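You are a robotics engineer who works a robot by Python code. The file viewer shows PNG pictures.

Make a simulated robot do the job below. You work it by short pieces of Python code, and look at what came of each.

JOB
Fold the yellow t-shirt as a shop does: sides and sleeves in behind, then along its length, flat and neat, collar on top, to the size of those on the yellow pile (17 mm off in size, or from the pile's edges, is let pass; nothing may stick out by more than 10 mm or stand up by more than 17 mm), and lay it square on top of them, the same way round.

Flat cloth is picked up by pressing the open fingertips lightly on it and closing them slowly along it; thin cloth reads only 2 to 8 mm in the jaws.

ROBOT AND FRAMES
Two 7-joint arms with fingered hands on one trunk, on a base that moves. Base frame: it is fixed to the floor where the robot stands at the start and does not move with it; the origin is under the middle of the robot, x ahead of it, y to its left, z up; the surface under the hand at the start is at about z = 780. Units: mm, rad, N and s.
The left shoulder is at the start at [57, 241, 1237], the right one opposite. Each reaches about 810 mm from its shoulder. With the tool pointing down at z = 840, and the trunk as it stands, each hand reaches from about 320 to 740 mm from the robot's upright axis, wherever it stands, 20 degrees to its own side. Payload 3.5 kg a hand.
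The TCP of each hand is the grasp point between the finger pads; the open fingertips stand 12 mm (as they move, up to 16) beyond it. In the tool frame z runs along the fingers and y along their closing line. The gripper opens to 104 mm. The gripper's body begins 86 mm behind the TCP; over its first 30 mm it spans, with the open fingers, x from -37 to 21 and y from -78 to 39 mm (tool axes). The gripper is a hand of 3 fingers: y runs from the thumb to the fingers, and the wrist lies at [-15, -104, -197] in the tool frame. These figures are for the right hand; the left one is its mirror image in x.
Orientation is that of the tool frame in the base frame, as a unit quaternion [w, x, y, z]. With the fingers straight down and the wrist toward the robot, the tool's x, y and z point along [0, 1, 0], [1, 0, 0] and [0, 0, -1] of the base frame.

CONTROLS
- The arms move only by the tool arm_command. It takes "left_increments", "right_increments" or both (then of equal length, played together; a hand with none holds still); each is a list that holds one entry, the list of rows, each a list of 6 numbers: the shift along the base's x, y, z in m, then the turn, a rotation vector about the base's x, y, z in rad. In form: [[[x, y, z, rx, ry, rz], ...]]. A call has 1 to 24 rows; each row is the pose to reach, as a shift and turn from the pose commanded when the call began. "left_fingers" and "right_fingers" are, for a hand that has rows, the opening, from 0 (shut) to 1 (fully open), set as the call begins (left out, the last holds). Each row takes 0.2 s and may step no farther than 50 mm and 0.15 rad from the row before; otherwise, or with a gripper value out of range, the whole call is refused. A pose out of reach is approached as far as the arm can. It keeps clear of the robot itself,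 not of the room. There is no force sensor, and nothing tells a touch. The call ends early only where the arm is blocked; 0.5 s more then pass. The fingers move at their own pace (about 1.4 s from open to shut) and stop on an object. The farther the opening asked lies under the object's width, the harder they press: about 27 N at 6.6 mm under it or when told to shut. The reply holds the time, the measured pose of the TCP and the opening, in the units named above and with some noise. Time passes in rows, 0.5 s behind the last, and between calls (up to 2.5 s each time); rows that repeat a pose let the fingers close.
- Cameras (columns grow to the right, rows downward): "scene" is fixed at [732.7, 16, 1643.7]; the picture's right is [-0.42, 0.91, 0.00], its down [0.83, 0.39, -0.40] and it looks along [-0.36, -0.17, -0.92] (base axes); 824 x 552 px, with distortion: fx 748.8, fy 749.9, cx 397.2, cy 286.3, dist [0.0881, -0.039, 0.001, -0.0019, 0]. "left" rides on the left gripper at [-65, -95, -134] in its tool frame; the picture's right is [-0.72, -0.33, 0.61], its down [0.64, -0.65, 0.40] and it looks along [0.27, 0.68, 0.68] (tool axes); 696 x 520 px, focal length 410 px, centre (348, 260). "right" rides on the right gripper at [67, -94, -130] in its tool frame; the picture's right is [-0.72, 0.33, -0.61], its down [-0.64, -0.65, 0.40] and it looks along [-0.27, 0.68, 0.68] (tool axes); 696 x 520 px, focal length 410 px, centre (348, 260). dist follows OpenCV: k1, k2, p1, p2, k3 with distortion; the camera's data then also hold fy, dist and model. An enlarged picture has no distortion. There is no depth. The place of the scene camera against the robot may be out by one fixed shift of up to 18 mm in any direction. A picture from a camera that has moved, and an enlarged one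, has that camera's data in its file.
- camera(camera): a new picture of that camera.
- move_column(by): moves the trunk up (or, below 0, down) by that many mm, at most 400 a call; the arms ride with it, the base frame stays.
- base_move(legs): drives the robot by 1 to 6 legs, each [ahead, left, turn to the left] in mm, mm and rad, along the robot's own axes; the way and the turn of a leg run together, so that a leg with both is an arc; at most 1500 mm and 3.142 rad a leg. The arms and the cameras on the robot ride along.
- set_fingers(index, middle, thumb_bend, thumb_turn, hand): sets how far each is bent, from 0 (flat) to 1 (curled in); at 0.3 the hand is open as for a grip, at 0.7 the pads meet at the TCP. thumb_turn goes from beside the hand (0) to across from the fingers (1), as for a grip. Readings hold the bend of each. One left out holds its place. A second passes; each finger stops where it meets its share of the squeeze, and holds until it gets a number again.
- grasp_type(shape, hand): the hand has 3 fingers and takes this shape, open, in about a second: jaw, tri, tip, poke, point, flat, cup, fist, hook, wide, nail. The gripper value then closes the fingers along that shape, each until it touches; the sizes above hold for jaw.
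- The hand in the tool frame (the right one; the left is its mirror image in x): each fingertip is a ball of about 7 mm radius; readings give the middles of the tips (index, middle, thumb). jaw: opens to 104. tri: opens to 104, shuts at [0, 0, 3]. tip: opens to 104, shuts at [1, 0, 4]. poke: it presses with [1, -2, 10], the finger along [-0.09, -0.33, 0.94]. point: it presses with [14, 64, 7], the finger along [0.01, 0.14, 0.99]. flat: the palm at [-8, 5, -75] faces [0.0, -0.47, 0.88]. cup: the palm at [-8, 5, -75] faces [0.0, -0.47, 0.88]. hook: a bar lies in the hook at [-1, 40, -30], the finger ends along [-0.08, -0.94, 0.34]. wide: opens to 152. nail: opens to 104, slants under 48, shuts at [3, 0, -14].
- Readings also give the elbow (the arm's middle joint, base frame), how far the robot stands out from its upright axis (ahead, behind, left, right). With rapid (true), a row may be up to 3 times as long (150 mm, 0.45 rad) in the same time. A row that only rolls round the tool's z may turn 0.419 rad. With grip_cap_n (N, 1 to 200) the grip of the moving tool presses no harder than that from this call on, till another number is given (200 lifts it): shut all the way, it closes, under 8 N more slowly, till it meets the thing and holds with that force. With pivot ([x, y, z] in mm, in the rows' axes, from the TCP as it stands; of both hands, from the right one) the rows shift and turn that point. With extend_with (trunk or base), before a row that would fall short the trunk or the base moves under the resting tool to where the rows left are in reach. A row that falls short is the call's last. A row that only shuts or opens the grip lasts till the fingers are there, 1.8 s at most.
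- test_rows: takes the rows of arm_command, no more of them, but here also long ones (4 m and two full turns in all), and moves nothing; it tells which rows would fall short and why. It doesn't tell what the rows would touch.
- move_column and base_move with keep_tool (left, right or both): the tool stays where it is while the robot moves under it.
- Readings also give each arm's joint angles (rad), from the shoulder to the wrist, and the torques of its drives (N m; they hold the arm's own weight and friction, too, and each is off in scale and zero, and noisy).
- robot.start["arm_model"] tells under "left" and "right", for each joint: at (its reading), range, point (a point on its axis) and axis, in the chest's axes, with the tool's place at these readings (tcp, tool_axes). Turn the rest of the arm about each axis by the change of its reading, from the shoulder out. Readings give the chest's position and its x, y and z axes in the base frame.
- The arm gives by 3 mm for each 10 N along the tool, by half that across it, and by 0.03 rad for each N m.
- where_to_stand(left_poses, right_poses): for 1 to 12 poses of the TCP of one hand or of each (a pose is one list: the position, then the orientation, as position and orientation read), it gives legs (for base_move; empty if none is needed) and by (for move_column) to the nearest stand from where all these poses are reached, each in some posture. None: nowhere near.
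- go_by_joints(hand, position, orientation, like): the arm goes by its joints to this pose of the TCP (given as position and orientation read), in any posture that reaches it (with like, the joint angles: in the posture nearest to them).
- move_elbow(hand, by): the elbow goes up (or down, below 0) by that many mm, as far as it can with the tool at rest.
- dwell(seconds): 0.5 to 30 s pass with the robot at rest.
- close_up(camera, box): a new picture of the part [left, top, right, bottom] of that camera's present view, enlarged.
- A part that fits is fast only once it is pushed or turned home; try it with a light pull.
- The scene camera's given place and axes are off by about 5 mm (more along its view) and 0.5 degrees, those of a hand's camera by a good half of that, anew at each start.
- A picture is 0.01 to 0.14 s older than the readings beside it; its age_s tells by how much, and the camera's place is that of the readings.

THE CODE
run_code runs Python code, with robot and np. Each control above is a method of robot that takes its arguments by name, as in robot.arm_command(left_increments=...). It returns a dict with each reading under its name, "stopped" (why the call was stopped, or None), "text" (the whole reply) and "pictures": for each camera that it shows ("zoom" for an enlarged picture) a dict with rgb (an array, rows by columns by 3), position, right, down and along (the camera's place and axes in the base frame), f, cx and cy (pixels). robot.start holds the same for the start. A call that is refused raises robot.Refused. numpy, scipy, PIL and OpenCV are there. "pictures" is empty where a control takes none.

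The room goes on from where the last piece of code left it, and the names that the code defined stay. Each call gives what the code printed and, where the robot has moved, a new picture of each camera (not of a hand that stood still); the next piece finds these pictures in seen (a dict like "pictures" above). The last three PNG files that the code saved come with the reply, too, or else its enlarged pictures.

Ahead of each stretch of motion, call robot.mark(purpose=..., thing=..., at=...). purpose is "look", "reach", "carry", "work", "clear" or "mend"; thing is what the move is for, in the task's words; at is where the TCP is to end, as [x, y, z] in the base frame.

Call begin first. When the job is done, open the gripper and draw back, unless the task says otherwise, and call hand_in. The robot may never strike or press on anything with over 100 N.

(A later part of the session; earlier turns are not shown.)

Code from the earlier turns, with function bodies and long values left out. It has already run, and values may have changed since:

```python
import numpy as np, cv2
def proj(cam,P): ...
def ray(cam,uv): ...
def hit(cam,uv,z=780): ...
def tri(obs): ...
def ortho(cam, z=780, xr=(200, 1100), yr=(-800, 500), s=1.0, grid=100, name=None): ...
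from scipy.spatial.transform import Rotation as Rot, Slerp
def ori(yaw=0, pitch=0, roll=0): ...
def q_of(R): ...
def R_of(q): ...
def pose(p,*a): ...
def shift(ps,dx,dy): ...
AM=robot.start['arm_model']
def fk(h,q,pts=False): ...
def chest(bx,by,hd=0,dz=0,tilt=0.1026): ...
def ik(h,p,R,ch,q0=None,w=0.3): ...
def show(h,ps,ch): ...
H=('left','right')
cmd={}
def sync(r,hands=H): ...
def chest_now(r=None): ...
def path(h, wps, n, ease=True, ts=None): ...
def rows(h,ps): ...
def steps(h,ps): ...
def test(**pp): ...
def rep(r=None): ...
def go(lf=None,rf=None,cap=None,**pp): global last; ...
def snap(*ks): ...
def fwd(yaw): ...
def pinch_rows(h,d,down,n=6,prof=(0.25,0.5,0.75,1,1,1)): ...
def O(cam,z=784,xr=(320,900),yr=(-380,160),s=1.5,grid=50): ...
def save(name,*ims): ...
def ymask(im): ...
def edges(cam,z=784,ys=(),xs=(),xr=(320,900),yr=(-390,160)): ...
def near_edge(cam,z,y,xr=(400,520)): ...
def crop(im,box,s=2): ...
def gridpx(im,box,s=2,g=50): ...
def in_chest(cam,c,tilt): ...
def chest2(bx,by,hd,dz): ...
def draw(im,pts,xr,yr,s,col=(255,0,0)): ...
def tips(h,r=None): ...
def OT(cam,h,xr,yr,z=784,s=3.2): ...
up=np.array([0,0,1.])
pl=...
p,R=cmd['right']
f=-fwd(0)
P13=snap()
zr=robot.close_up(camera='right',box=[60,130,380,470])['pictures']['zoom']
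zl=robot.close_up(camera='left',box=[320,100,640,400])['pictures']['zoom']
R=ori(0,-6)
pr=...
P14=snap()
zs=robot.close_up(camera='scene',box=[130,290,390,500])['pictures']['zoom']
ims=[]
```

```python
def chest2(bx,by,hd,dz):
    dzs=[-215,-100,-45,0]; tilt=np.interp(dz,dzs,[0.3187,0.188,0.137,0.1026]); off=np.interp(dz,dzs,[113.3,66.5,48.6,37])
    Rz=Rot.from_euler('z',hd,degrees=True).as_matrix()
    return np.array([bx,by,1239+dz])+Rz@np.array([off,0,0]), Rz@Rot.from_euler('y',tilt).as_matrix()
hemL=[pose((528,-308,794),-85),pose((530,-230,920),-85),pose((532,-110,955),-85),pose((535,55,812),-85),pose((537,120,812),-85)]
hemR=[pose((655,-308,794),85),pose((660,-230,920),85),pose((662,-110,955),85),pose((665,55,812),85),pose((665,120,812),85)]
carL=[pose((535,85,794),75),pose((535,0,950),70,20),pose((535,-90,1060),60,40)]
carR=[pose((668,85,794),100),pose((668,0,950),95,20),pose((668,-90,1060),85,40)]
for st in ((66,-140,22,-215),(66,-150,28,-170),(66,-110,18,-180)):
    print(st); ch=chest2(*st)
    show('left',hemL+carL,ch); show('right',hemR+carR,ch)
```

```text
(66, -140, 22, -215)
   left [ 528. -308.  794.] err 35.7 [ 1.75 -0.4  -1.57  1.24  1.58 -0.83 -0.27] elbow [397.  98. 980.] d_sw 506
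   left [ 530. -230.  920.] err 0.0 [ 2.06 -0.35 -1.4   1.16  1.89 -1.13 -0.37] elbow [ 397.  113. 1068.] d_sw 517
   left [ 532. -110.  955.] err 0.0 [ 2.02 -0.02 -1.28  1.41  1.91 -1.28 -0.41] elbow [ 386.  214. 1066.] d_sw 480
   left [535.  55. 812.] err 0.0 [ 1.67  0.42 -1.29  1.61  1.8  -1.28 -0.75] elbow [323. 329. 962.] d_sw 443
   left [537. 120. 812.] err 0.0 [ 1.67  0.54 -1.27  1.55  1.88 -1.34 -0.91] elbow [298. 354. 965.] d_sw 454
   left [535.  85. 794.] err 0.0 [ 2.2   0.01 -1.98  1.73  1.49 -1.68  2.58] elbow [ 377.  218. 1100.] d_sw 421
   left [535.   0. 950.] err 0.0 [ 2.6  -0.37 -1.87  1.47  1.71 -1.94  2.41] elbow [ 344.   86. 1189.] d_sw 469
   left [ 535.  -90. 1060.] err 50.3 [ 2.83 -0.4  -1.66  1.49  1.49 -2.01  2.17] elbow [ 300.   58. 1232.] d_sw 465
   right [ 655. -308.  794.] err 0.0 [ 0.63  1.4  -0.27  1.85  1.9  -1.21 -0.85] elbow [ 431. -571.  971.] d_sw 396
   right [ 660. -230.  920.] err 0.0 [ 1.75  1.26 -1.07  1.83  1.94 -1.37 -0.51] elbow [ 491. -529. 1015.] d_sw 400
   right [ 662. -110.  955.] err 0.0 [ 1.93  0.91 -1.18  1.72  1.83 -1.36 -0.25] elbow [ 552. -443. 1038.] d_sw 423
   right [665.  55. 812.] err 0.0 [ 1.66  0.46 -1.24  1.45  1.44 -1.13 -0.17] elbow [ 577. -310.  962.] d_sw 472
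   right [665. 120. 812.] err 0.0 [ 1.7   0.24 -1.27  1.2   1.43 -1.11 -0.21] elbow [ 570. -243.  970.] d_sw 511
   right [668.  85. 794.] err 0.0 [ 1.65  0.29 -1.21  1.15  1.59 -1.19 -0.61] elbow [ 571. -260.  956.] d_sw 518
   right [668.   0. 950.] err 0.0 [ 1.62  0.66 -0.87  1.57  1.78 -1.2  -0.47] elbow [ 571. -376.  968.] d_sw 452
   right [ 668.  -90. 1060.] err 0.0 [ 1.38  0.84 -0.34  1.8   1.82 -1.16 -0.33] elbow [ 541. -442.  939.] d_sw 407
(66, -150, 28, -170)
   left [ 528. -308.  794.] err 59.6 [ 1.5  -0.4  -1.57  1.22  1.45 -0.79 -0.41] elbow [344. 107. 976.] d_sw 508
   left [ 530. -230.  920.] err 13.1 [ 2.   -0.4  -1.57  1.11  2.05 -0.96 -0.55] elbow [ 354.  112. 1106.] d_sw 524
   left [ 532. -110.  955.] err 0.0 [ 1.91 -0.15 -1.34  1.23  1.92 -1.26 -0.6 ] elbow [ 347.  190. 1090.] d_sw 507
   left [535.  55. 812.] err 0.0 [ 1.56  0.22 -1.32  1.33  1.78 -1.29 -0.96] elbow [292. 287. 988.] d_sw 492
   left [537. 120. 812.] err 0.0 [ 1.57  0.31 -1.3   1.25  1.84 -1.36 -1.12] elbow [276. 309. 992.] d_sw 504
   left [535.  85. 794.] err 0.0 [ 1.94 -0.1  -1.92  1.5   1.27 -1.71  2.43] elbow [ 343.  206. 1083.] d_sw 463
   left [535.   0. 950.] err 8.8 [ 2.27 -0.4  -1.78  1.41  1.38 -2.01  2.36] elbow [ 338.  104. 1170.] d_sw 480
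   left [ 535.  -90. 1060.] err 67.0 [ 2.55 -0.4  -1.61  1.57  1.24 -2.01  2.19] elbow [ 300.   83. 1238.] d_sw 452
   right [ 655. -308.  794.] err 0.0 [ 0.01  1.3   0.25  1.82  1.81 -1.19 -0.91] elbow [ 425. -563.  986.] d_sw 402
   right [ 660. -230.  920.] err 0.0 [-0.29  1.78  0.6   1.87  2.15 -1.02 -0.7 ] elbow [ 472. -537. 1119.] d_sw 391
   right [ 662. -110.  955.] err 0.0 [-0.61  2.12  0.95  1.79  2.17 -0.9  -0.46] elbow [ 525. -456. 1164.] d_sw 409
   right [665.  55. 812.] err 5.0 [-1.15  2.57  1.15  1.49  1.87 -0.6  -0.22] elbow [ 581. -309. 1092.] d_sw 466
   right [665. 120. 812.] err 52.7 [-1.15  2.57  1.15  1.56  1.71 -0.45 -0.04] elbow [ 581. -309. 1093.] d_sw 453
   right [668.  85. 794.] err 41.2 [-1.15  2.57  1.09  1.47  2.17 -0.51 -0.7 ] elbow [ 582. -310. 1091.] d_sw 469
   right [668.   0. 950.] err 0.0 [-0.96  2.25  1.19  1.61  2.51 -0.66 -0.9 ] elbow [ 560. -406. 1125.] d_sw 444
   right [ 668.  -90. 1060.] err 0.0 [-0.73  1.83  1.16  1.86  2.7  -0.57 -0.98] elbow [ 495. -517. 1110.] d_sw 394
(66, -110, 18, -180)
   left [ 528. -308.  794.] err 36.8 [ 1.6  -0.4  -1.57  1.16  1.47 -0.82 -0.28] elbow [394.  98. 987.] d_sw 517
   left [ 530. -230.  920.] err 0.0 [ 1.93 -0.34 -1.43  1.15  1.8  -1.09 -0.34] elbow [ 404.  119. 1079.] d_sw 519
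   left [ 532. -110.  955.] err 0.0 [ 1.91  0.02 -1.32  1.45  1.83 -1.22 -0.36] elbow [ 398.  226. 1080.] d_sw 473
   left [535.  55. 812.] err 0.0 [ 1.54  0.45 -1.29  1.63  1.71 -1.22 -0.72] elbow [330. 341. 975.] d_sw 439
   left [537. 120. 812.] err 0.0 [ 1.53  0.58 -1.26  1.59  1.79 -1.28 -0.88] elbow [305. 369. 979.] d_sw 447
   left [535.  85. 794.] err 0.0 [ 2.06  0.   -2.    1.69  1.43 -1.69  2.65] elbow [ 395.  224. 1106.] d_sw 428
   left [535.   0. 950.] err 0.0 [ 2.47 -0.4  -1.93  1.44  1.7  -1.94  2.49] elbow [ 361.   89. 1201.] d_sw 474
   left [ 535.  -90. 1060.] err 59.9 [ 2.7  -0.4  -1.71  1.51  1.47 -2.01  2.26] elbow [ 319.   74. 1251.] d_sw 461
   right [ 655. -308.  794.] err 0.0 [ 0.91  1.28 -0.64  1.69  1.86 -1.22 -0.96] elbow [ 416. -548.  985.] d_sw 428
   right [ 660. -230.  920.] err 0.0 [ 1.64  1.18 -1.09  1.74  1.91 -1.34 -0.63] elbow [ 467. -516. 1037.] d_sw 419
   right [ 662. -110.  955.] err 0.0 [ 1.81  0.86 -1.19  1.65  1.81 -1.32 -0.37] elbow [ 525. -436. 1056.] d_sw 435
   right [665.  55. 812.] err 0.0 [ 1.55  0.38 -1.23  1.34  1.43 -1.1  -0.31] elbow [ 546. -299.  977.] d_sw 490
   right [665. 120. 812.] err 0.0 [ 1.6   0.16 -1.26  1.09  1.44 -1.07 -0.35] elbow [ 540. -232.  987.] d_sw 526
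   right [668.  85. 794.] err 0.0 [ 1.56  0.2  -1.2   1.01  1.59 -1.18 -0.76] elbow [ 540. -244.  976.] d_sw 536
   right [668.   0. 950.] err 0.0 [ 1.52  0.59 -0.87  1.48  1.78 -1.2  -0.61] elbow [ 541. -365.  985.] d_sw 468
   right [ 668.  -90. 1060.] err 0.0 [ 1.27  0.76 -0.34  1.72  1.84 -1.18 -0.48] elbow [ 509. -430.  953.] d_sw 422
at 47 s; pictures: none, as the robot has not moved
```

```python
AX={h:np.array(AM[h]['axis'])/np.linalg.norm(AM[h]['axis'],axis=1)[:,None] for h in H}
PT={h:np.array(AM[h]['point']) for h in H}
def skew(a): return np.array([[0,-a[2],a[1]],[a[2],0,-a[0]],[-a[1],a[0],0]])
KK={h:[(skew(a),skew(a)@skew(a)) for a in AX[h]] for h in H}
AT={h:np.array(AM[h]['at']) for h in H}; RG=np.array(AM['left']['range'])
TC={h:np.array(AM[h]['tcp']) for h in H}; TA={h:Rot.from_matrix(np.array(AM[h]['tool_axes']).T).as_matrix() for h in H}
def fkj(h,q):
    R=np.eye(3);t=np.zeros(3);P=np.zeros((7,3));A=np.zeros((7,3)); d=q-AT[h]; s=np.sin(d);c=np.cos(d)
    for i in range(7):
        p=PT[h][i];P[i]=R@p+t;A[i]=R@AX[h][i]
        Ri=np.eye(3)+s[i]*KK[h][i][0]+(1-c[i])*KK[h][i][1]
        R=R@Ri; t=P[i]-R@p
    T=R@TC[h]+t
    return T,R@TA[h],np.vstack([np.cross(A,T-P).T,200*A.T]),P
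def ik2(h,p,Rm,ch,q0,it=40):
    c,C=ch; pc=C.T@(np.array(p)-c); Rc=C.T@Rm; q=np.array(q0,float)
    for k in range(it):
        T,A,J,P=fkj(h,q); w=cv2.Rodrigues(Rc@A.T)[0][:,0]
        e=np.r_[pc-T,200*w]
        lo=q-RG[:,0];hi=RG[:,1]-q; lo[3]-=0.25
        g=np.exp(-lo/0.2)-np.exp(-hi/0.2); Hh=(np.exp(-lo/0.2)+np.exp(-hi/0.2))/0.2
        W=60.
        dq=np.linalg.solve(J.T@J+np.diag(W*Hh+40),J.T@e+W*g)
        m=abs(dq).max(); dq*=min(1,0.35/m) if m>0 else 1
        q=np.clip(q+dq,RG[:,0],RG[:,1])
        if m<2e-3: break
    T,A,J,P=fkj(h,q); e=np.linalg.norm(np.r_[pc-T,200*cv2.Rodrigues(Rc@A.T)[0][:,0]])
    lo=q-RG[:,0];lo[3]-=0.45; mg=min(lo.min(),(RG[:,1]-q).min())
    return q,(mg if e<3 else -e/100),P@C.T+c
QL=np.array([1.9,0.4,-1.7,1.8,1.2,-1.3,0.8]);QR=np.array([1.7,0.6,-1.3,1.8,1.1,-1.3,0.6])
def marg(h,ps,ch):
    return min(ik2(h,p[:3],R_of(p[3:]).as_matrix(),ch,QL if h=='left' else QR)[1] for p in ps)
import time,itertools
t0=time.time(); res=[]
hL=[pose((528,-308,794),-80),pose((532,-110,955),-80),pose((537,110,812),-80)]
hR=[pose((655,-308,794),80),pose((662,-110,955),80),pose((665,110,812),80)]
cL=[pose((535,85,794),72),pose((535,20,900),72,10)]
cR=[pose((668,85,794),100),pose((668,20,900),100,10)]
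for by,hd,dz in itertools.product((-250,-200,-150,-100,-50,0,50),(0,7,14,21,28),(-215,-150)):
    ch=chest2(67,by,hd,dz)
    res.append((by,hd,dz,marg('left',hL,ch),marg('right',hR,ch),marg('left',cL,ch),marg('right',cR,ch)))
res=np.array(res); print(time.time()-t0)
np.set_printoptions(suppress=True,precision=2,linewidth=150)
for nm,sl in (('hem',slice(3,5)),('carry',slice(5,7)),('all',slice(3,7))):
    print(nm); print(res[np.argsort(-res[:,sl].min(1))[:6]])
```

```text
2.145684003829956
hem
[[ -50.      0.   -215.      0.1     0.26    0.08    0.1 ]
 [-100.      7.   -215.      0.09    0.33    0.2     0.22]
 [-150.     14.   -215.      0.08    0.39    0.28    0.28]
 [-150.      7.   -215.      0.27    0.07    0.26   -0.17]
 [-200.     21.   -215.      0.06    0.44    0.29    0.3 ]
 [-100.      7.   -150.      0.06    0.13    0.23   -0.09]]
carry
[[-200.     21.   -215.      0.06    0.44    0.29    0.3 ]
 [-250.     28.   -215.      0.04    0.44    0.31    0.29]
 [-150.     14.   -215.      0.08    0.39    0.28    0.28]
 [-100.      7.   -215.      0.09    0.33    0.2     0.22]
 [-200.     28.   -215.     -0.74    0.51    0.19    0.61]
 [-150.     21.   -215.     -0.67    0.62    0.19    0.6 ]]
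all
[[-100.      7.   -215.      0.09    0.33    0.2     0.22]
 [ -50.      0.   -215.      0.1     0.26    0.08    0.1 ]
 [-150.     14.   -215.      0.08    0.39    0.28    0.28]
 [-200.     21.   -215.      0.06    0.44    0.29    0.3 ]
 [-250.     28.   -215.      0.04    0.44    0.31    0.29]
 [-200.     21.   -150.      0.04    0.13    0.3    -0.05]]
at 47 s; pictures: none, as the robot has not moved
```

```python
res=[]
for by,hd in itertools.product(range(-260,-130,15),range(8,28,2)):
    ch=chest2(67,by,hd,-215)
    res.append((by,hd,marg('left',hL,ch),marg('right',hR,ch),marg('left',cL,ch),marg('right',cR,ch)))
res=np.array(res); print(res[np.argsort(-res[:,2:].min(1))[:8]])
def show2(h,ps,ch):
    q=QL if h=='left' else QR
    for p in ps:
        q,m,P=ik2(h,p[:3],R_of(p[3:]).as_matrix(),ch,q); print('  ',h,np.round(p[:3]),'m %.2f'%m,q,'elbow',np.round(P[3]),'wrist',np.round(P[5]))
ch=chest2(67,-200,17,-215)
show2('left',hL+cL+[pose((540,-40,1000),65,15),pose((560,-60,1050),55,20)],ch); show2('right',hR+cR+[pose((668,-60,1000),90,15),pose((660,-130,1050),80,20)],ch)
```

```text
[[-185.     16.      0.15    0.31    0.29    0.11]
 [-170.     14.      0.15    0.3     0.29    0.11]
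 [-200.     18.      0.14    0.32    0.3     0.11]
 [-155.     12.      0.15    0.28    0.28    0.1 ]
 [-215.     20.      0.14    0.31    0.3     0.1 ]
 [-140.     12.      0.1     0.35    0.28    0.23]
 [-155.     14.      0.1     0.36    0.28    0.24]
 [-170.     16.      0.09    0.38    0.28    0.24]]
   left [ 528. -308.  794.] m 0.17 [ 1.78 -0.23 -1.55  1.37  1.53 -0.95 -0.11] elbow [425.  59. 988.] wrist [ 525. -202.  991.]
   left [ 532. -110.  955.] m 0.72 [ 2.04  0.32 -1.32  1.66  1.94 -1.24 -0.31] elbow [ 381.  219. 1070.] wrist [ 529.   -5. 1152.]
   left [537. 110. 812.] m 0.74 [ 1.72  0.82 -1.35  1.65  1.97 -1.27 -0.94] elbow [278. 327. 985.] wrist [ 534.  215. 1009.]
   left [535.  85. 794.] m 0.39 [ 2.26  0.3  -2.08  1.95  1.4  -1.62  2.54] elbow [ 372.  214. 1113.] wrist [488. -10. 991.]
   left [535.  20. 900.] m 0.30 [ 2.58  0.01 -2.04  1.83  1.72 -1.71  2.53] elbow [ 361.  116. 1200.] wrist [ 478. -106. 1076.]
   left [ 540.  -40. 1000.] m 0.17 [ 2.76 -0.12 -1.9   1.63  1.8  -1.84  2.3 ] elbow [ 331.   65. 1238.] wrist [ 462. -171. 1164.]
   left [ 560.  -60. 1050.] m 0.15 [ 2.79 -0.14 -1.82  1.55  1.66 -1.85  2.09] elbow [ 323.   57. 1245.] wrist [ 453. -187. 1200.]
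   right [ 655. -308.  794.] m 0.64 [ 1.5   1.22 -1.19  1.88  1.77 -1.06 -0.55] elbow [ 461. -618.  980.] wrist [ 652. -414.  991.]
   right [ 662. -110.  955.] m 0.76 [ 2.04  0.61 -1.34  1.56  1.77 -1.24 -0.12] elbow [ 556. -460. 1063.] wrist [ 659. -216. 1152.]
   right [665. 110. 812.] m 0.26 [ 1.84 -0.13 -1.49  0.75  1.63 -0.97 -0.28] elbow [ 527. -241. 1005.] wrist [ 661.    4. 1009.]
   right [668.  85. 794.] m 0.02 [ 1.8  -0.17 -1.43  0.51  1.88 -1.12 -0.89] elbow [ 519. -230.  996.] wrist [700. -16. 991.]
   right [668.  20. 900.] m 0.60 [ 1.88  0.24 -1.32  1.09  1.93 -1.12 -0.68] elbow [ 563. -347. 1021.] wrist [ 707. -113. 1076.]
   right [ 668.  -60. 1000.] m 0.87 [ 1.98  0.54 -1.21  1.41  1.91 -1.13 -0.39] elbow [ 561. -438. 1051.] wrist [ 683. -212. 1163.]
   right [ 660. -130. 1050.] m 0.85 [ 2.    0.78 -1.1   1.66  1.87 -1.12 -0.16] elbow [ 540. -511. 1055.] wrist [ 646. -296. 1200.]
at 47 s; pictures: none, as the robot has not moved
```

```python
robot.mark(purpose='reach',thing='hem corners of the yellow t-shirt',at=[655,-308,794])
last=robot.base_move(legs=[[5,-12,0.272]],keep_tool='both'); rep(); print(last['robot x, y, heading'])
P15=snap()
save('a.png',O(P15['scene'],z=787,s=3,grid=20,xr=(480,720),yr=(-370,140)))
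```

```text
t 50.4 stopped None chest [176.1, -140.2, 1024.7]
left [512.1 -55.  872.4] dev [-1.5  1.3  0.4] [-0.    0.01  0.  ] w 46.6 bend [0.52, 0.52, 0.52, 1.0]
   tips [[541.0, -45.9, 868.5], [533.9, -30.5, 867.8], [484.2, -70.3, 869.9]] q [2.318, 0.12, -1.73, 2.075, 1.358, -1.634, 2.154] tau [12.33, 1.51, 4.84, -2.21, -0.51, -0.43, 0.18] elbow [394.0, 180.0, 1139.0]
right [ 591.  -273.2  860.2] dev [-1.   0.8  0.2] [0.   0.01 0.  ] w 46.4 bend [0.52, 0.52, 0.52, 1.0]
   tips [[621.4, -266.9, 853.2], [621.7, -283.8, 853.1], [558.5, -273.7, 861.1]] q [1.806, 1.066, -1.265, 2.395, 1.168, -1.749, 1.504] tau [9.45, 0.07, 5.33, -0.35, -0.5, 0.13, 0.08] elbow [491.0, -562.0, 1012.0]
[67.9, -170.7, 0.276]
at 50 s; pictures: scene, a.png
```

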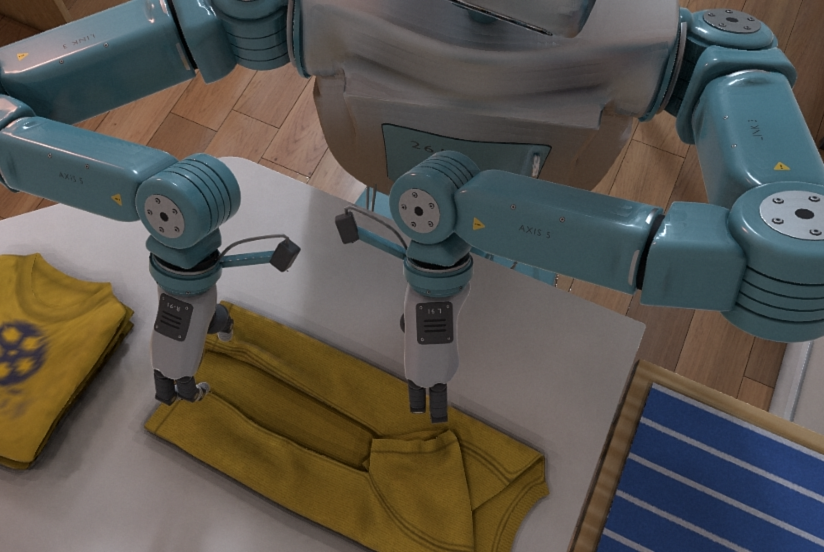

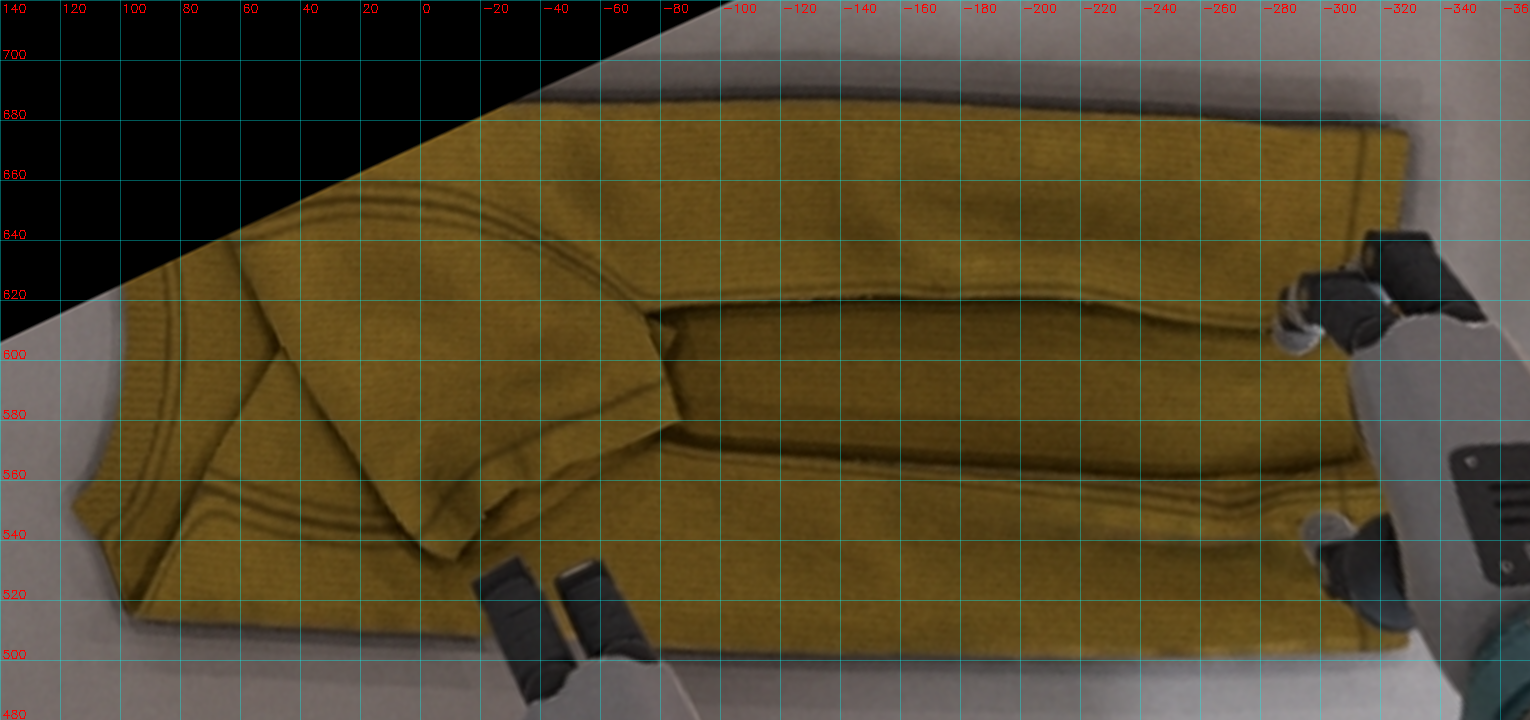

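```python
sync(last)
for h in H: cmd[h]=(cmd[h][0]+np.array([0.6,0,-0.5]),cmd[h][1])
pl=path('left',[((515,-160,880),ori(-28)),((524,-270,858),ori(-72)),((527,-307,824),ori(-90,0))],18,ts=[0,0.45,0.82,1])
pr=path('right',[((635,-296,862),ori(48)),((653,-305,846),ori(85)),((654,-306,824),ori(88,2))],18,ts=[0,0.45,0.82,1])
test(left=pl,right=pr)
```

```text
left max step [23.29  0.16]
right max step [6.82 0.13]
every row is in reach
left fingertips at the last pose, as now bent (base frame): [[520.0, -337.0, 821.0], [537.0, -338.0, 821.0], [526.0, -275.0, 821.0]]
right fingertips at the last pose, as now bent (base frame): [[648.0, -275.0, 822.0], [665.0, -275.0, 822.0], [652.0, -338.0, 821.0]]
at 50 s; pictures: scene
```

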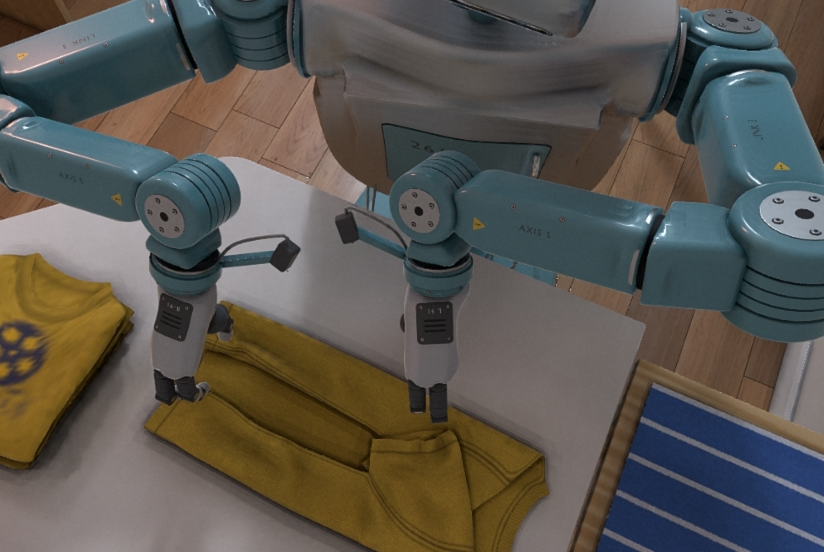

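```python
pl=path('left',[((515,-160,880),ori(-28)),((524,-270,858),ori(-72)),((527,-307,824),ori(-90,0))],20,ts=[0,0.45,0.82,1])
pr=path('right',[((635,-296,862),ori(48)),((653,-305,846),ori(85)),((654,-306,824),ori(88,2))],20,ts=[0,0.45,0.82,1])
print(steps('left',pl))
go(left=pl,right=pr,lf=0.36,rf=0.36)
P16=snap()
save('a.png',OT(P16['left'],'left',(470,650),(-380,-220),z=786),OT(P16['right'],'right',(540,720),(-380,-220),z=786))
```

```text
(np.float64(20.98156307535387), 0.14063101803865521)
t 54.8 stopped None chest [175.7, -140.1, 1025.3]
left [ 525.8 -306.9  824.3] dev [-1.2  0.1  0.3] [-0. -0. -0.] w 38.3 bend [0.55, 0.56, 0.55, 1.0]
   tips [[520.3, -333.0, 820.4], [536.9, -333.4, 820.3], [525.3, -279.3, 822.1]] q [1.864, -0.321, -1.532, 1.213, 1.756, -0.995, -0.377] tau [12.86, 0.32, 5.8, -0.11, 0.09, 0.45, 0.2] elbow [429.0, 54.0, 1013.0]
right [ 652.8 -305.3  824.7] dev [-1.2  0.7  0.7] [0. 0. 0.] w 38.1 bend [0.56, 0.56, 0.55, 1.0]
   tips [[647.9, -279.8, 821.1], [664.2, -279.8, 822.1], [651.6, -332.5, 820.5]] q [1.595, 1.229, -1.208, 1.785, 1.967, -1.173, -0.801] tau [9.1, 2.91, 6.86, 0.54, 0.51, 0.45, 0.07] elbow [453.0, -598.0, 992.0]
["left joints allow a turn about the tool's z of: [0.175, -1.047]", "right joints allow a turn about the tool's z of: [1.222, -2.443]"]
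at 55 s; pictures: scene, right, left, a.png
```

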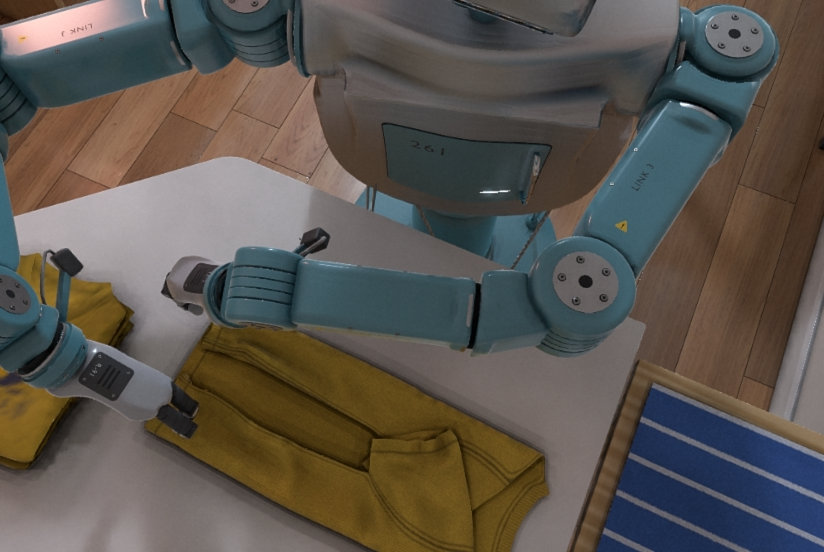

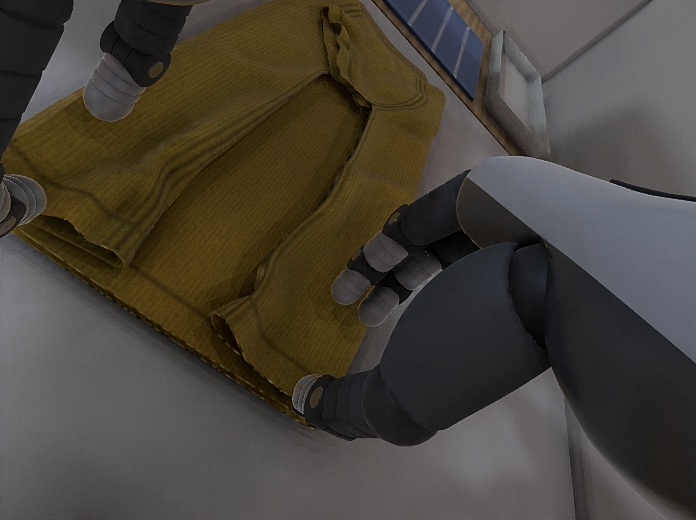

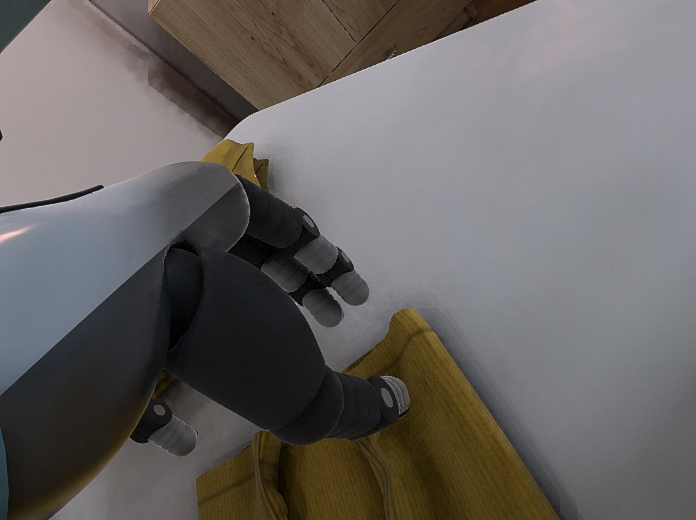

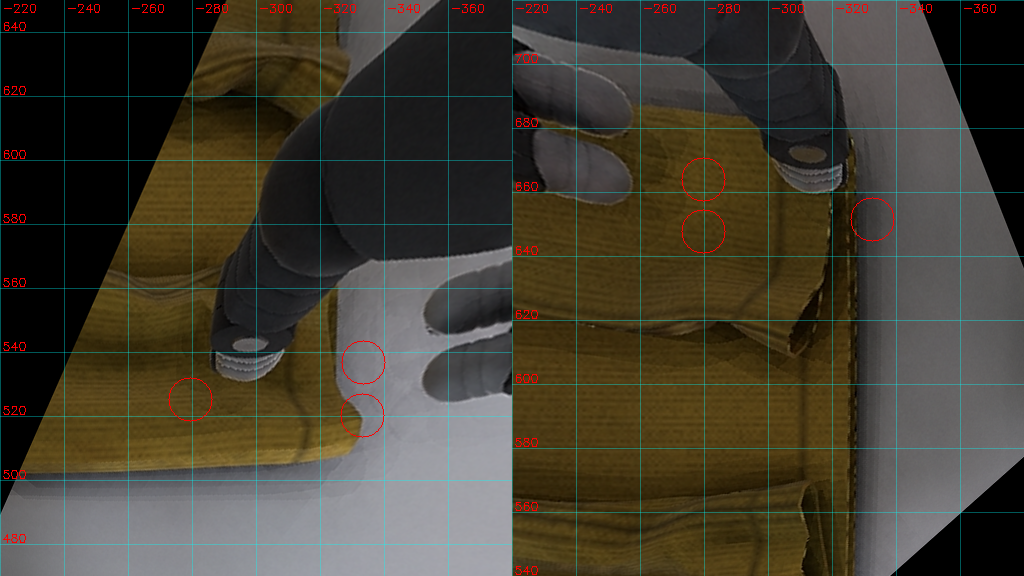

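```python
pl=path('left',[((528.5,-307.5,791.5),ori(-90,0))],5)
pr=path('right',[((655,-307,792),ori(89,4.5))],5)
go(left=pl,right=pr)
go(left=pinch_rows('left',(0,14,0),0.8,prof=(0.3,0.6,0.9,1,1,1,1)),right=pinch_rows('right',(0,20,0),1.2,prof=(0.3,0.6,0.9,1,1,1,1)),lf=0,rf=0,cap=7)
zl=robot.close_up(camera='left',box=[240,240,520,450])['pictures']['zoom']
zr=robot.close_up(camera='right',box=[0,150,460,470])['pictures']['zoom']
save('b.png',zl['rgb'],zr['rgb'])
P17=snap()
```

```text
t 56.2 stopped None chest [175.1, -139.9, 1025.6]
left [ 527.1 -307.4  794.5] dev [-1.4  0.1  3. ] [ 0.  0. -0.] w 38.5 bend [0.55, 0.56, 0.55, 1.0]
   tips [[521.7, -333.5, 790.5], [538.3, -333.8, 790.4], [526.5, -279.8, 792.4]] q [1.803, -0.325, -1.569, 1.197, 1.717, -0.96, -0.396] tau [11.7, -1.33, 3.91, -0.55, 0.07, 0.07, 0.14] elbow [427.0, 52.0, 995.0]
right [ 654.1 -306.4  794.2] dev [-0.9  0.6  2.2] [ 0.   -0.   -0.01] w 38.1 bend [0.56, 0.56, 0.55, 1.0]
   tips [[648.9, -280.8, 791.8], [665.2, -280.6, 792.9], [653.2, -333.4, 788.8]] q [1.501, 1.241, -1.211, 1.763, 2.002, -1.086, -0.915] tau [8.73, 2.62, 5.6, 0.7, 0.15, 0.17, 0.11] elbow [447.0, -601.0, 982.0]
["left joints allow a turn about the tool's z of: [0.175, -1.047]", "right joints allow a turn about the tool's z of: [1.396, -2.443]"]
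t 58.1 stopped None chest [174.9, -139.9, 1025.1]
left [ 527.1 -294.1  794.8] dev [-1.4 -0.6  4.1] [-0. -0. -0.] w 0.0 bend [0.7, 0.71, 0.66, 1.0]
   tips [[520.1, -296.0, 790.8], [539.2, -296.2, 790.9], [527.7, -279.4, 790.7]] q [1.82, -0.278, -1.587, 1.251, 1.737, -0.942, -0.393] tau [10.66, -0.08, 2.68, -0.88, -0.34, -0.4, 0.06] elbow [430.0, 66.0, 998.0]
right [ 654.2 -285.8  795.2] dev [-0.8  1.2  4.4] [ 0.01 -0.01 -0.  ] w 0.0 bend [0.68, 0.7, 0.7, 1.0]
   tips [[646.7, -280.9, 790.5], [665.3, -279.8, 790.6], [653.8, -298.2, 789.6]] q [1.51, 1.197, -1.211, 1.777, 1.963, -1.068, -0.857] tau [6.91, 3.81, 3.64, 0.52, -0.47, -0.28, 0.09] elbow [457.0, -593.0, 978.0]
["left joints allow a turn about the tool's z of: [0.349, -1.222]", "right joints allow a turn about the tool's z of: [1.222, -2.443]"]
at 58 s; pictures: scene, right, left, b.png
```

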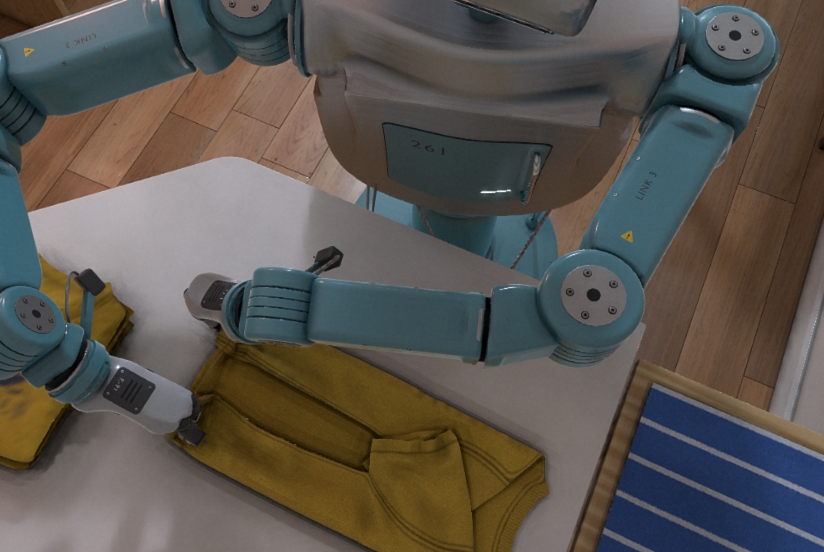

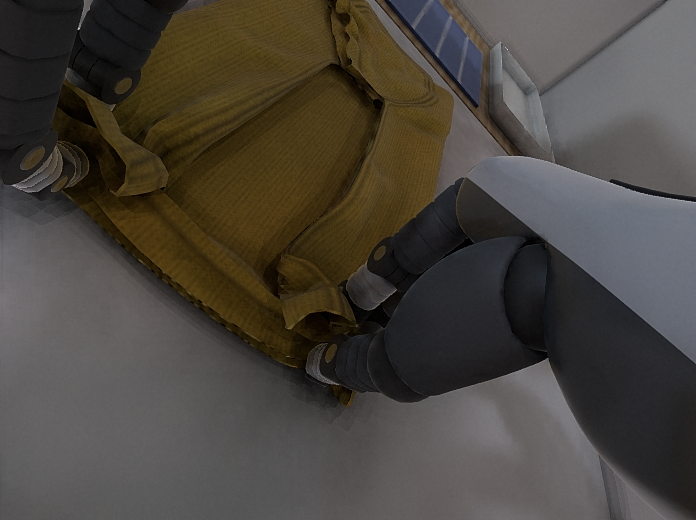

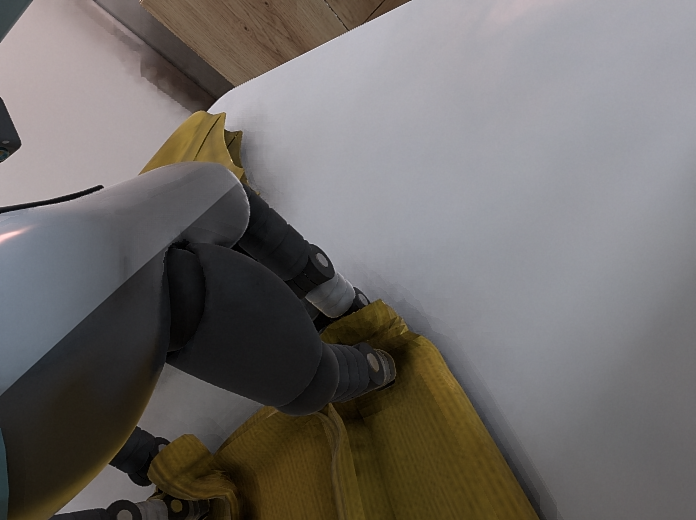

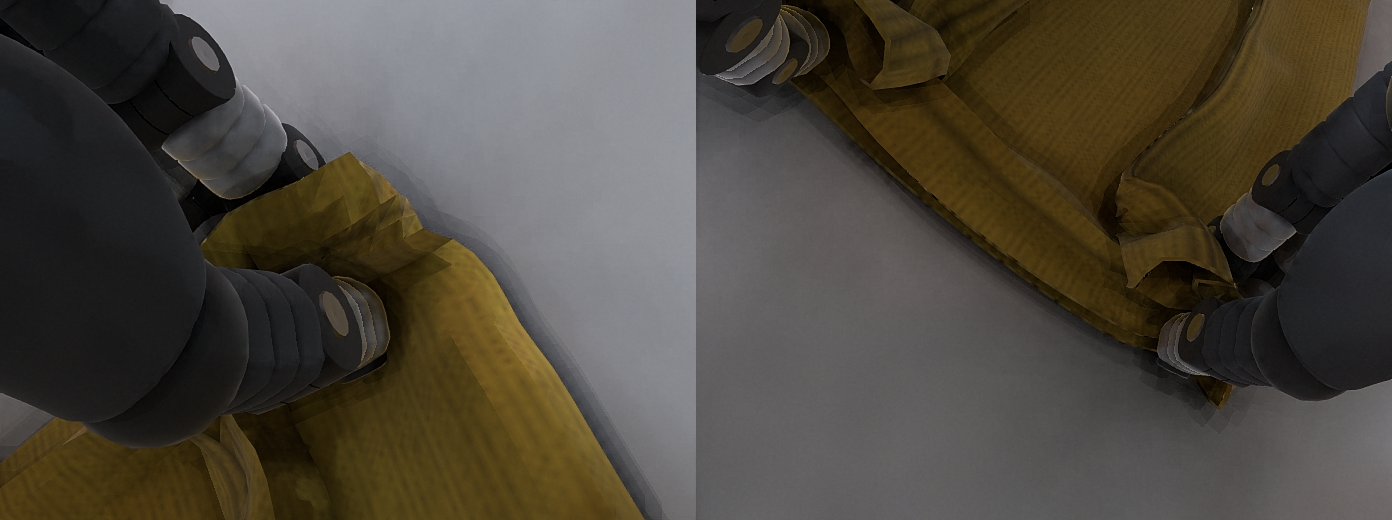

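```python
robot.mark(purpose='work',thing='yellow t-shirt, folded along its length',at=[666,52,814])
def two(wp,n,yl,yr,**k):
    # wp: (dx, pinch y, z, pitch left, pitch right)
    return (path('left',[((528.5+a,y-6,z),ori(yl,pL)) for a,y,z,pL,pR in wp],n,**k),
            path('right',[((655+a,y+3,z),ori(yr,pR)) for a,y,z,pL,pR in wp],n,**k))
pl,pr=two([(0.5,-280,825,0,4),(1.5,-256,872,0,3),(3.5,-200,926,0,2),(6,-125,952,0,0)],11,-90,89)
test(left=pl,right=pr)
go(left=pl,right=pr)
```

```text
left max step [30.27  0.  ]
right max step [30.34  0.01]
every row is in reach
left fingertips at the last pose, as now bent (base frame): [[528.0, -134.0, 949.0], [545.0, -134.0, 949.0], [534.0, -117.0, 948.0]]
right fingertips at the last pose, as now bent (base frame): [[653.0, -118.0, 948.0], [671.0, -117.0, 948.0], [660.0, -133.0, 949.0]]
t 61.1 stopped None chest [176.4, -140.1, 1023.9]
left [ 533.8 -131.2  952.2] dev [-0.7 -0.2  0.2] [-0. -0. -0.] w 0.0 bend [0.7, 0.71, 0.69, 1.0]
   tips [[527.4, -134.2, 948.1], [544.2, -134.6, 946.4], [533.7, -118.7, 948.9]] q [2.126, 0.195, -1.431, 1.541, 2.093, -1.18, -0.494] tau [14.04, 0.57, 5.77, -2.2, 0.33, 0.22, 0.17] elbow [403.0, 205.0, 1091.0]
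right [ 660.9 -121.8  952.3] dev [-0.1  0.2  0.3] [-0. -0. -0.] w 0.0 bend [0.69, 0.7, 0.7, 1.0]
   tips [[654.6, -116.9, 948.1], [672.6, -116.4, 947.5], [661.2, -133.0, 948.3]] q [1.951, 0.653, -1.216, 1.543, 1.834, -1.354, -0.353] tau [13.65, 0.46, 6.49, 0.5, 0.15, 0.62, 0.15] elbow [549.0, -453.0, 1042.1]
["left joints allow a turn about the tool's z of: [1.222, -2.967]", "right joints allow a turn about the tool's z of: [1.222, -1.222]"]
at 61 s; pictures: scene, right, left
```

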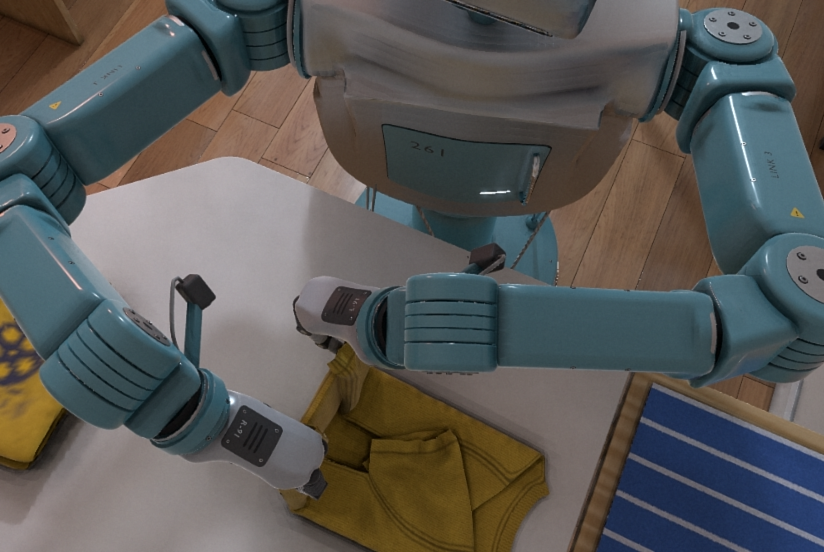

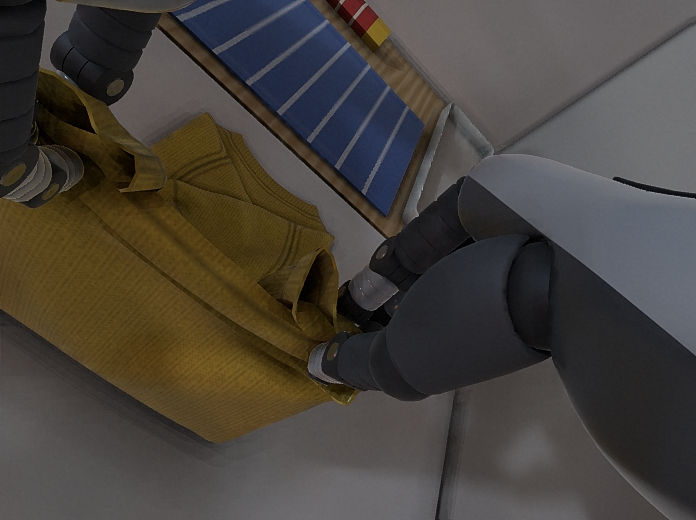

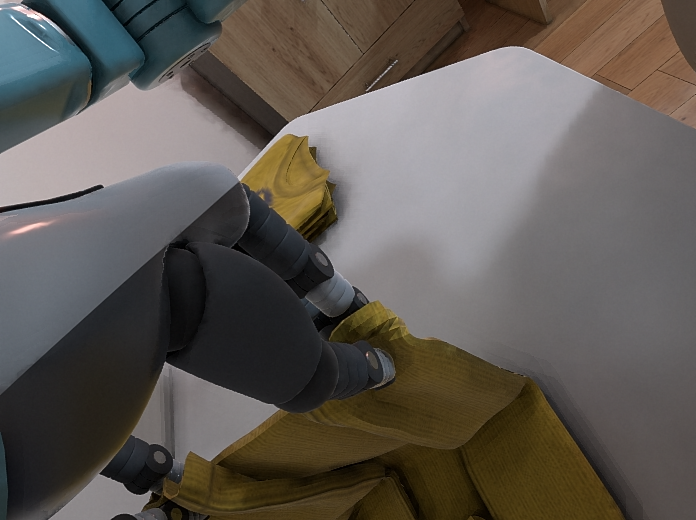

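```python
pl,pr=two([(8,-50,932,2,-2),(10,15,874,5,-5),(11,44,830,6,-6),(11,49,816,6,-6)],11,-90,89)
test(left=pl,right=pr)
go(left=pl,right=pr)
P18=snap()
save('a.png',O(P18['scene'],z=795,s=3,grid=20,xr=(480,720),yr=(-170,140)))
save('b.png',O(P18['left'],z=795,s=2.6,grid=20,xr=(480,720),yr=(-170,140)),O(P18['right'],z=790,s=2.6,grid=20,xr=(480,720),yr=(-170,140)))
```

```text
left max step [28.5   0.02]
right max step [28.5   0.02]
every row is in reach
left fingertips at the last pose, as now bent (base frame): [[533.0, 40.0, 813.0], [550.0, 39.0, 812.0], [539.0, 56.0, 811.0]]
right fingertips at the last pose, as now bent (base frame): [[659.0, 57.0, 811.0], [677.0, 56.0, 811.0], [665.0, 41.0, 814.0]]
t 64.2 stopped None chest [175.9, -140.1, 1024.7]
left [538.5  43.7 816.5] dev [-1.   0.7  0.5] [0.01 0.   0.  ] w 0.0 bend [0.69, 0.71, 0.69, 1.0]
   tips [[532.1, 40.3, 812.7], [548.9, 39.8, 811.1], [538.4, 55.8, 812.0]] q [1.766, 0.686, -1.449, 1.679, 2.073, -1.155, -0.972] tau [13.82, 0.07, 5.91, -0.05, 0.37, 0.12, 0.24] elbow [324.0, 327.0, 990.0]
right [665.   51.9 817.1] dev [-1.  -0.1  1.1] [ 0. -0. -0.] w 0.0 bend [0.69, 0.7, 0.7, 1.0]
   tips [[658.7, 56.4, 812.4], [677.5, 56.5, 811.9], [665.3, 40.3, 814.3]] q [1.829, 0.075, -1.422, 1.002, 1.639, -1.154, -0.398] tau [15.72, 0.31, 5.5, 1.31, 0.2, 0.52, 0.13] elbow [549.0, -279.0, 1004.0]
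["left joints allow a turn about the tool's z of: [1.571, -3.316]", "right joints allow a turn about the tool's z of: [1.222, -0.349]"]
at 64 s; pictures: scene, right, left, a.png, b.png
```

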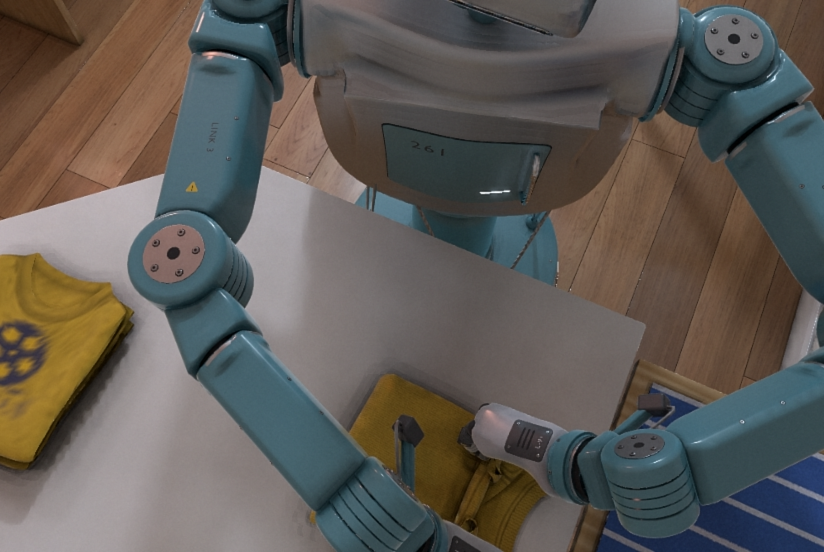

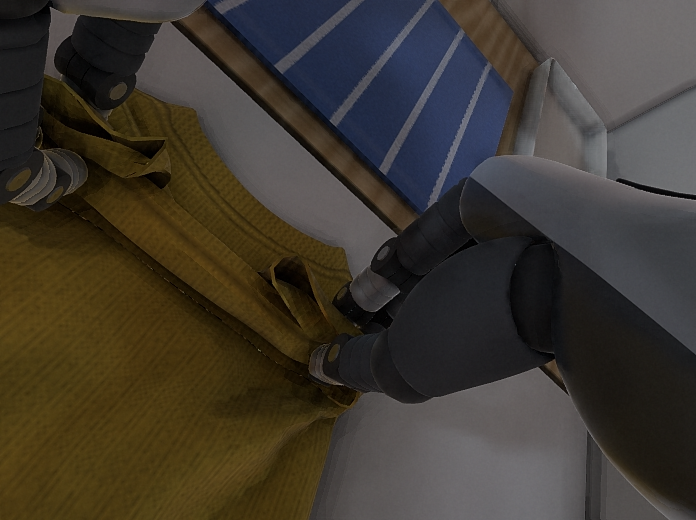

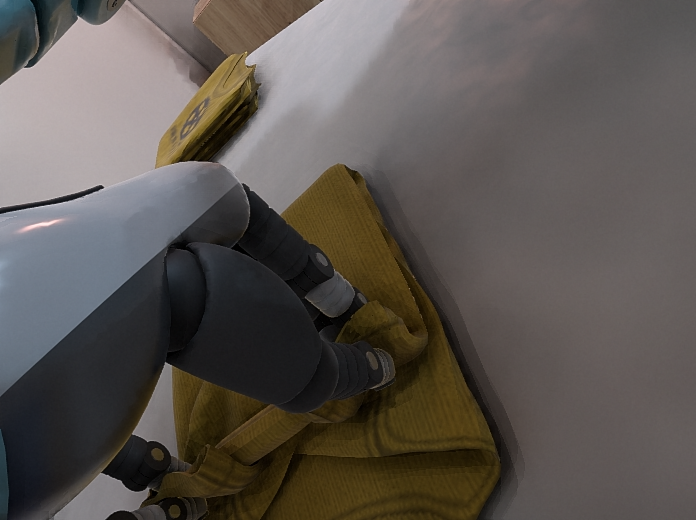

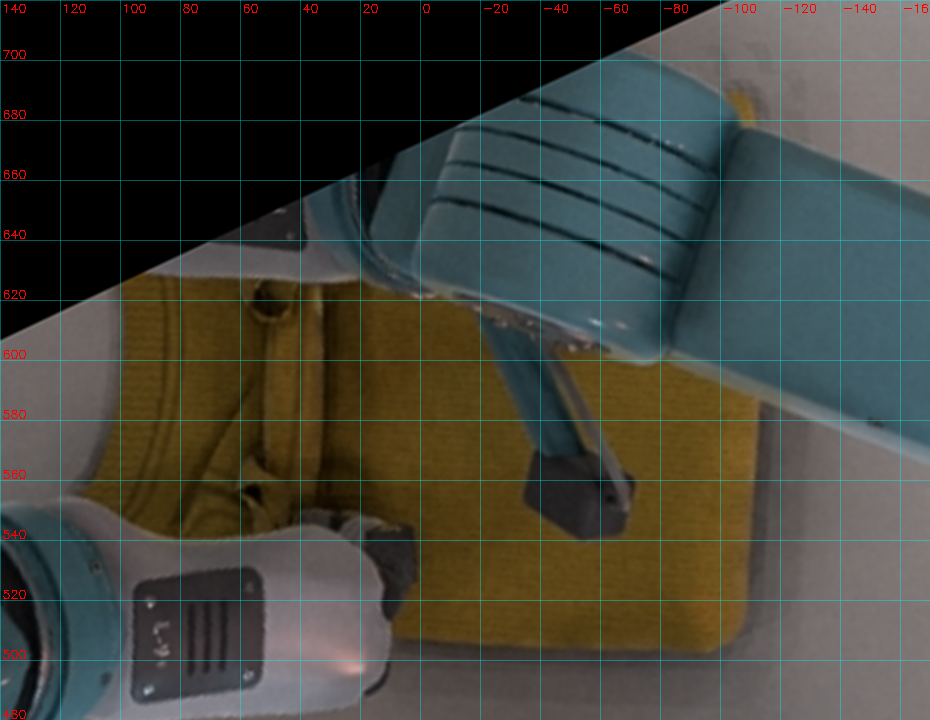

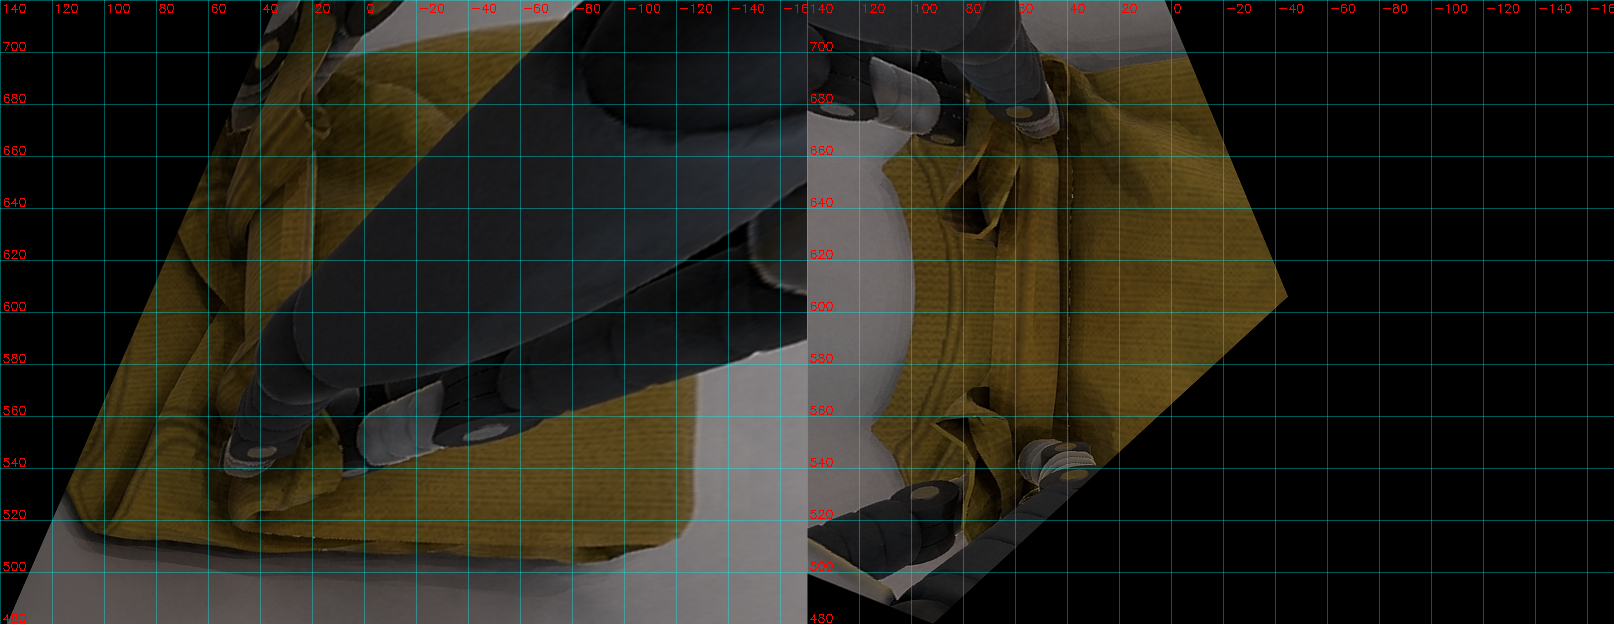

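```python
robot.mark(purpose='work',thing='hem of the yellow t-shirt, let go and stroked flat',at=[667,122,850])
prof=((9,816,3),(19,815,0),(28,813,-2),(37,811,-2),(47,810,-2),(57,809,-2),(66,808,-2),(75,808,-2),(81,812,-2),(83,828,-1),(81,848,0),(78,858,0))
pl=[(np.array([539.5,43+a,z]),ori(-90,c)) for a,z,c in prof]
prof=((7,816,-2),(14,815,2),(21,813,4),(29,811,4),(38,810,4),(48,809,4),(57,808,4),(66,808,4),(72,812,4),(73,828,3),(68,848,2),(62,858,2))
pr=[(np.array([666,52+a,z]),ori(89-0.4*i,c)) for i,(a,z,c) in enumerate(prof)]
test(left=pl,right=pr)
```

```text
left max step [20.1   0.05]
right max step [20.62  0.07]
every row is in reach
left fingertips at the last pose, as now bent (base frame): [[533.0, 118.0, 855.0], [550.0, 117.0, 854.0], [539.0, 134.0, 854.0]]
right fingertips at the last pose, as now bent (base frame): [[660.0, 120.0, 854.0], [678.0, 118.0, 855.0], [664.0, 103.0, 854.0]]
at 64 s; pictures: scene
```

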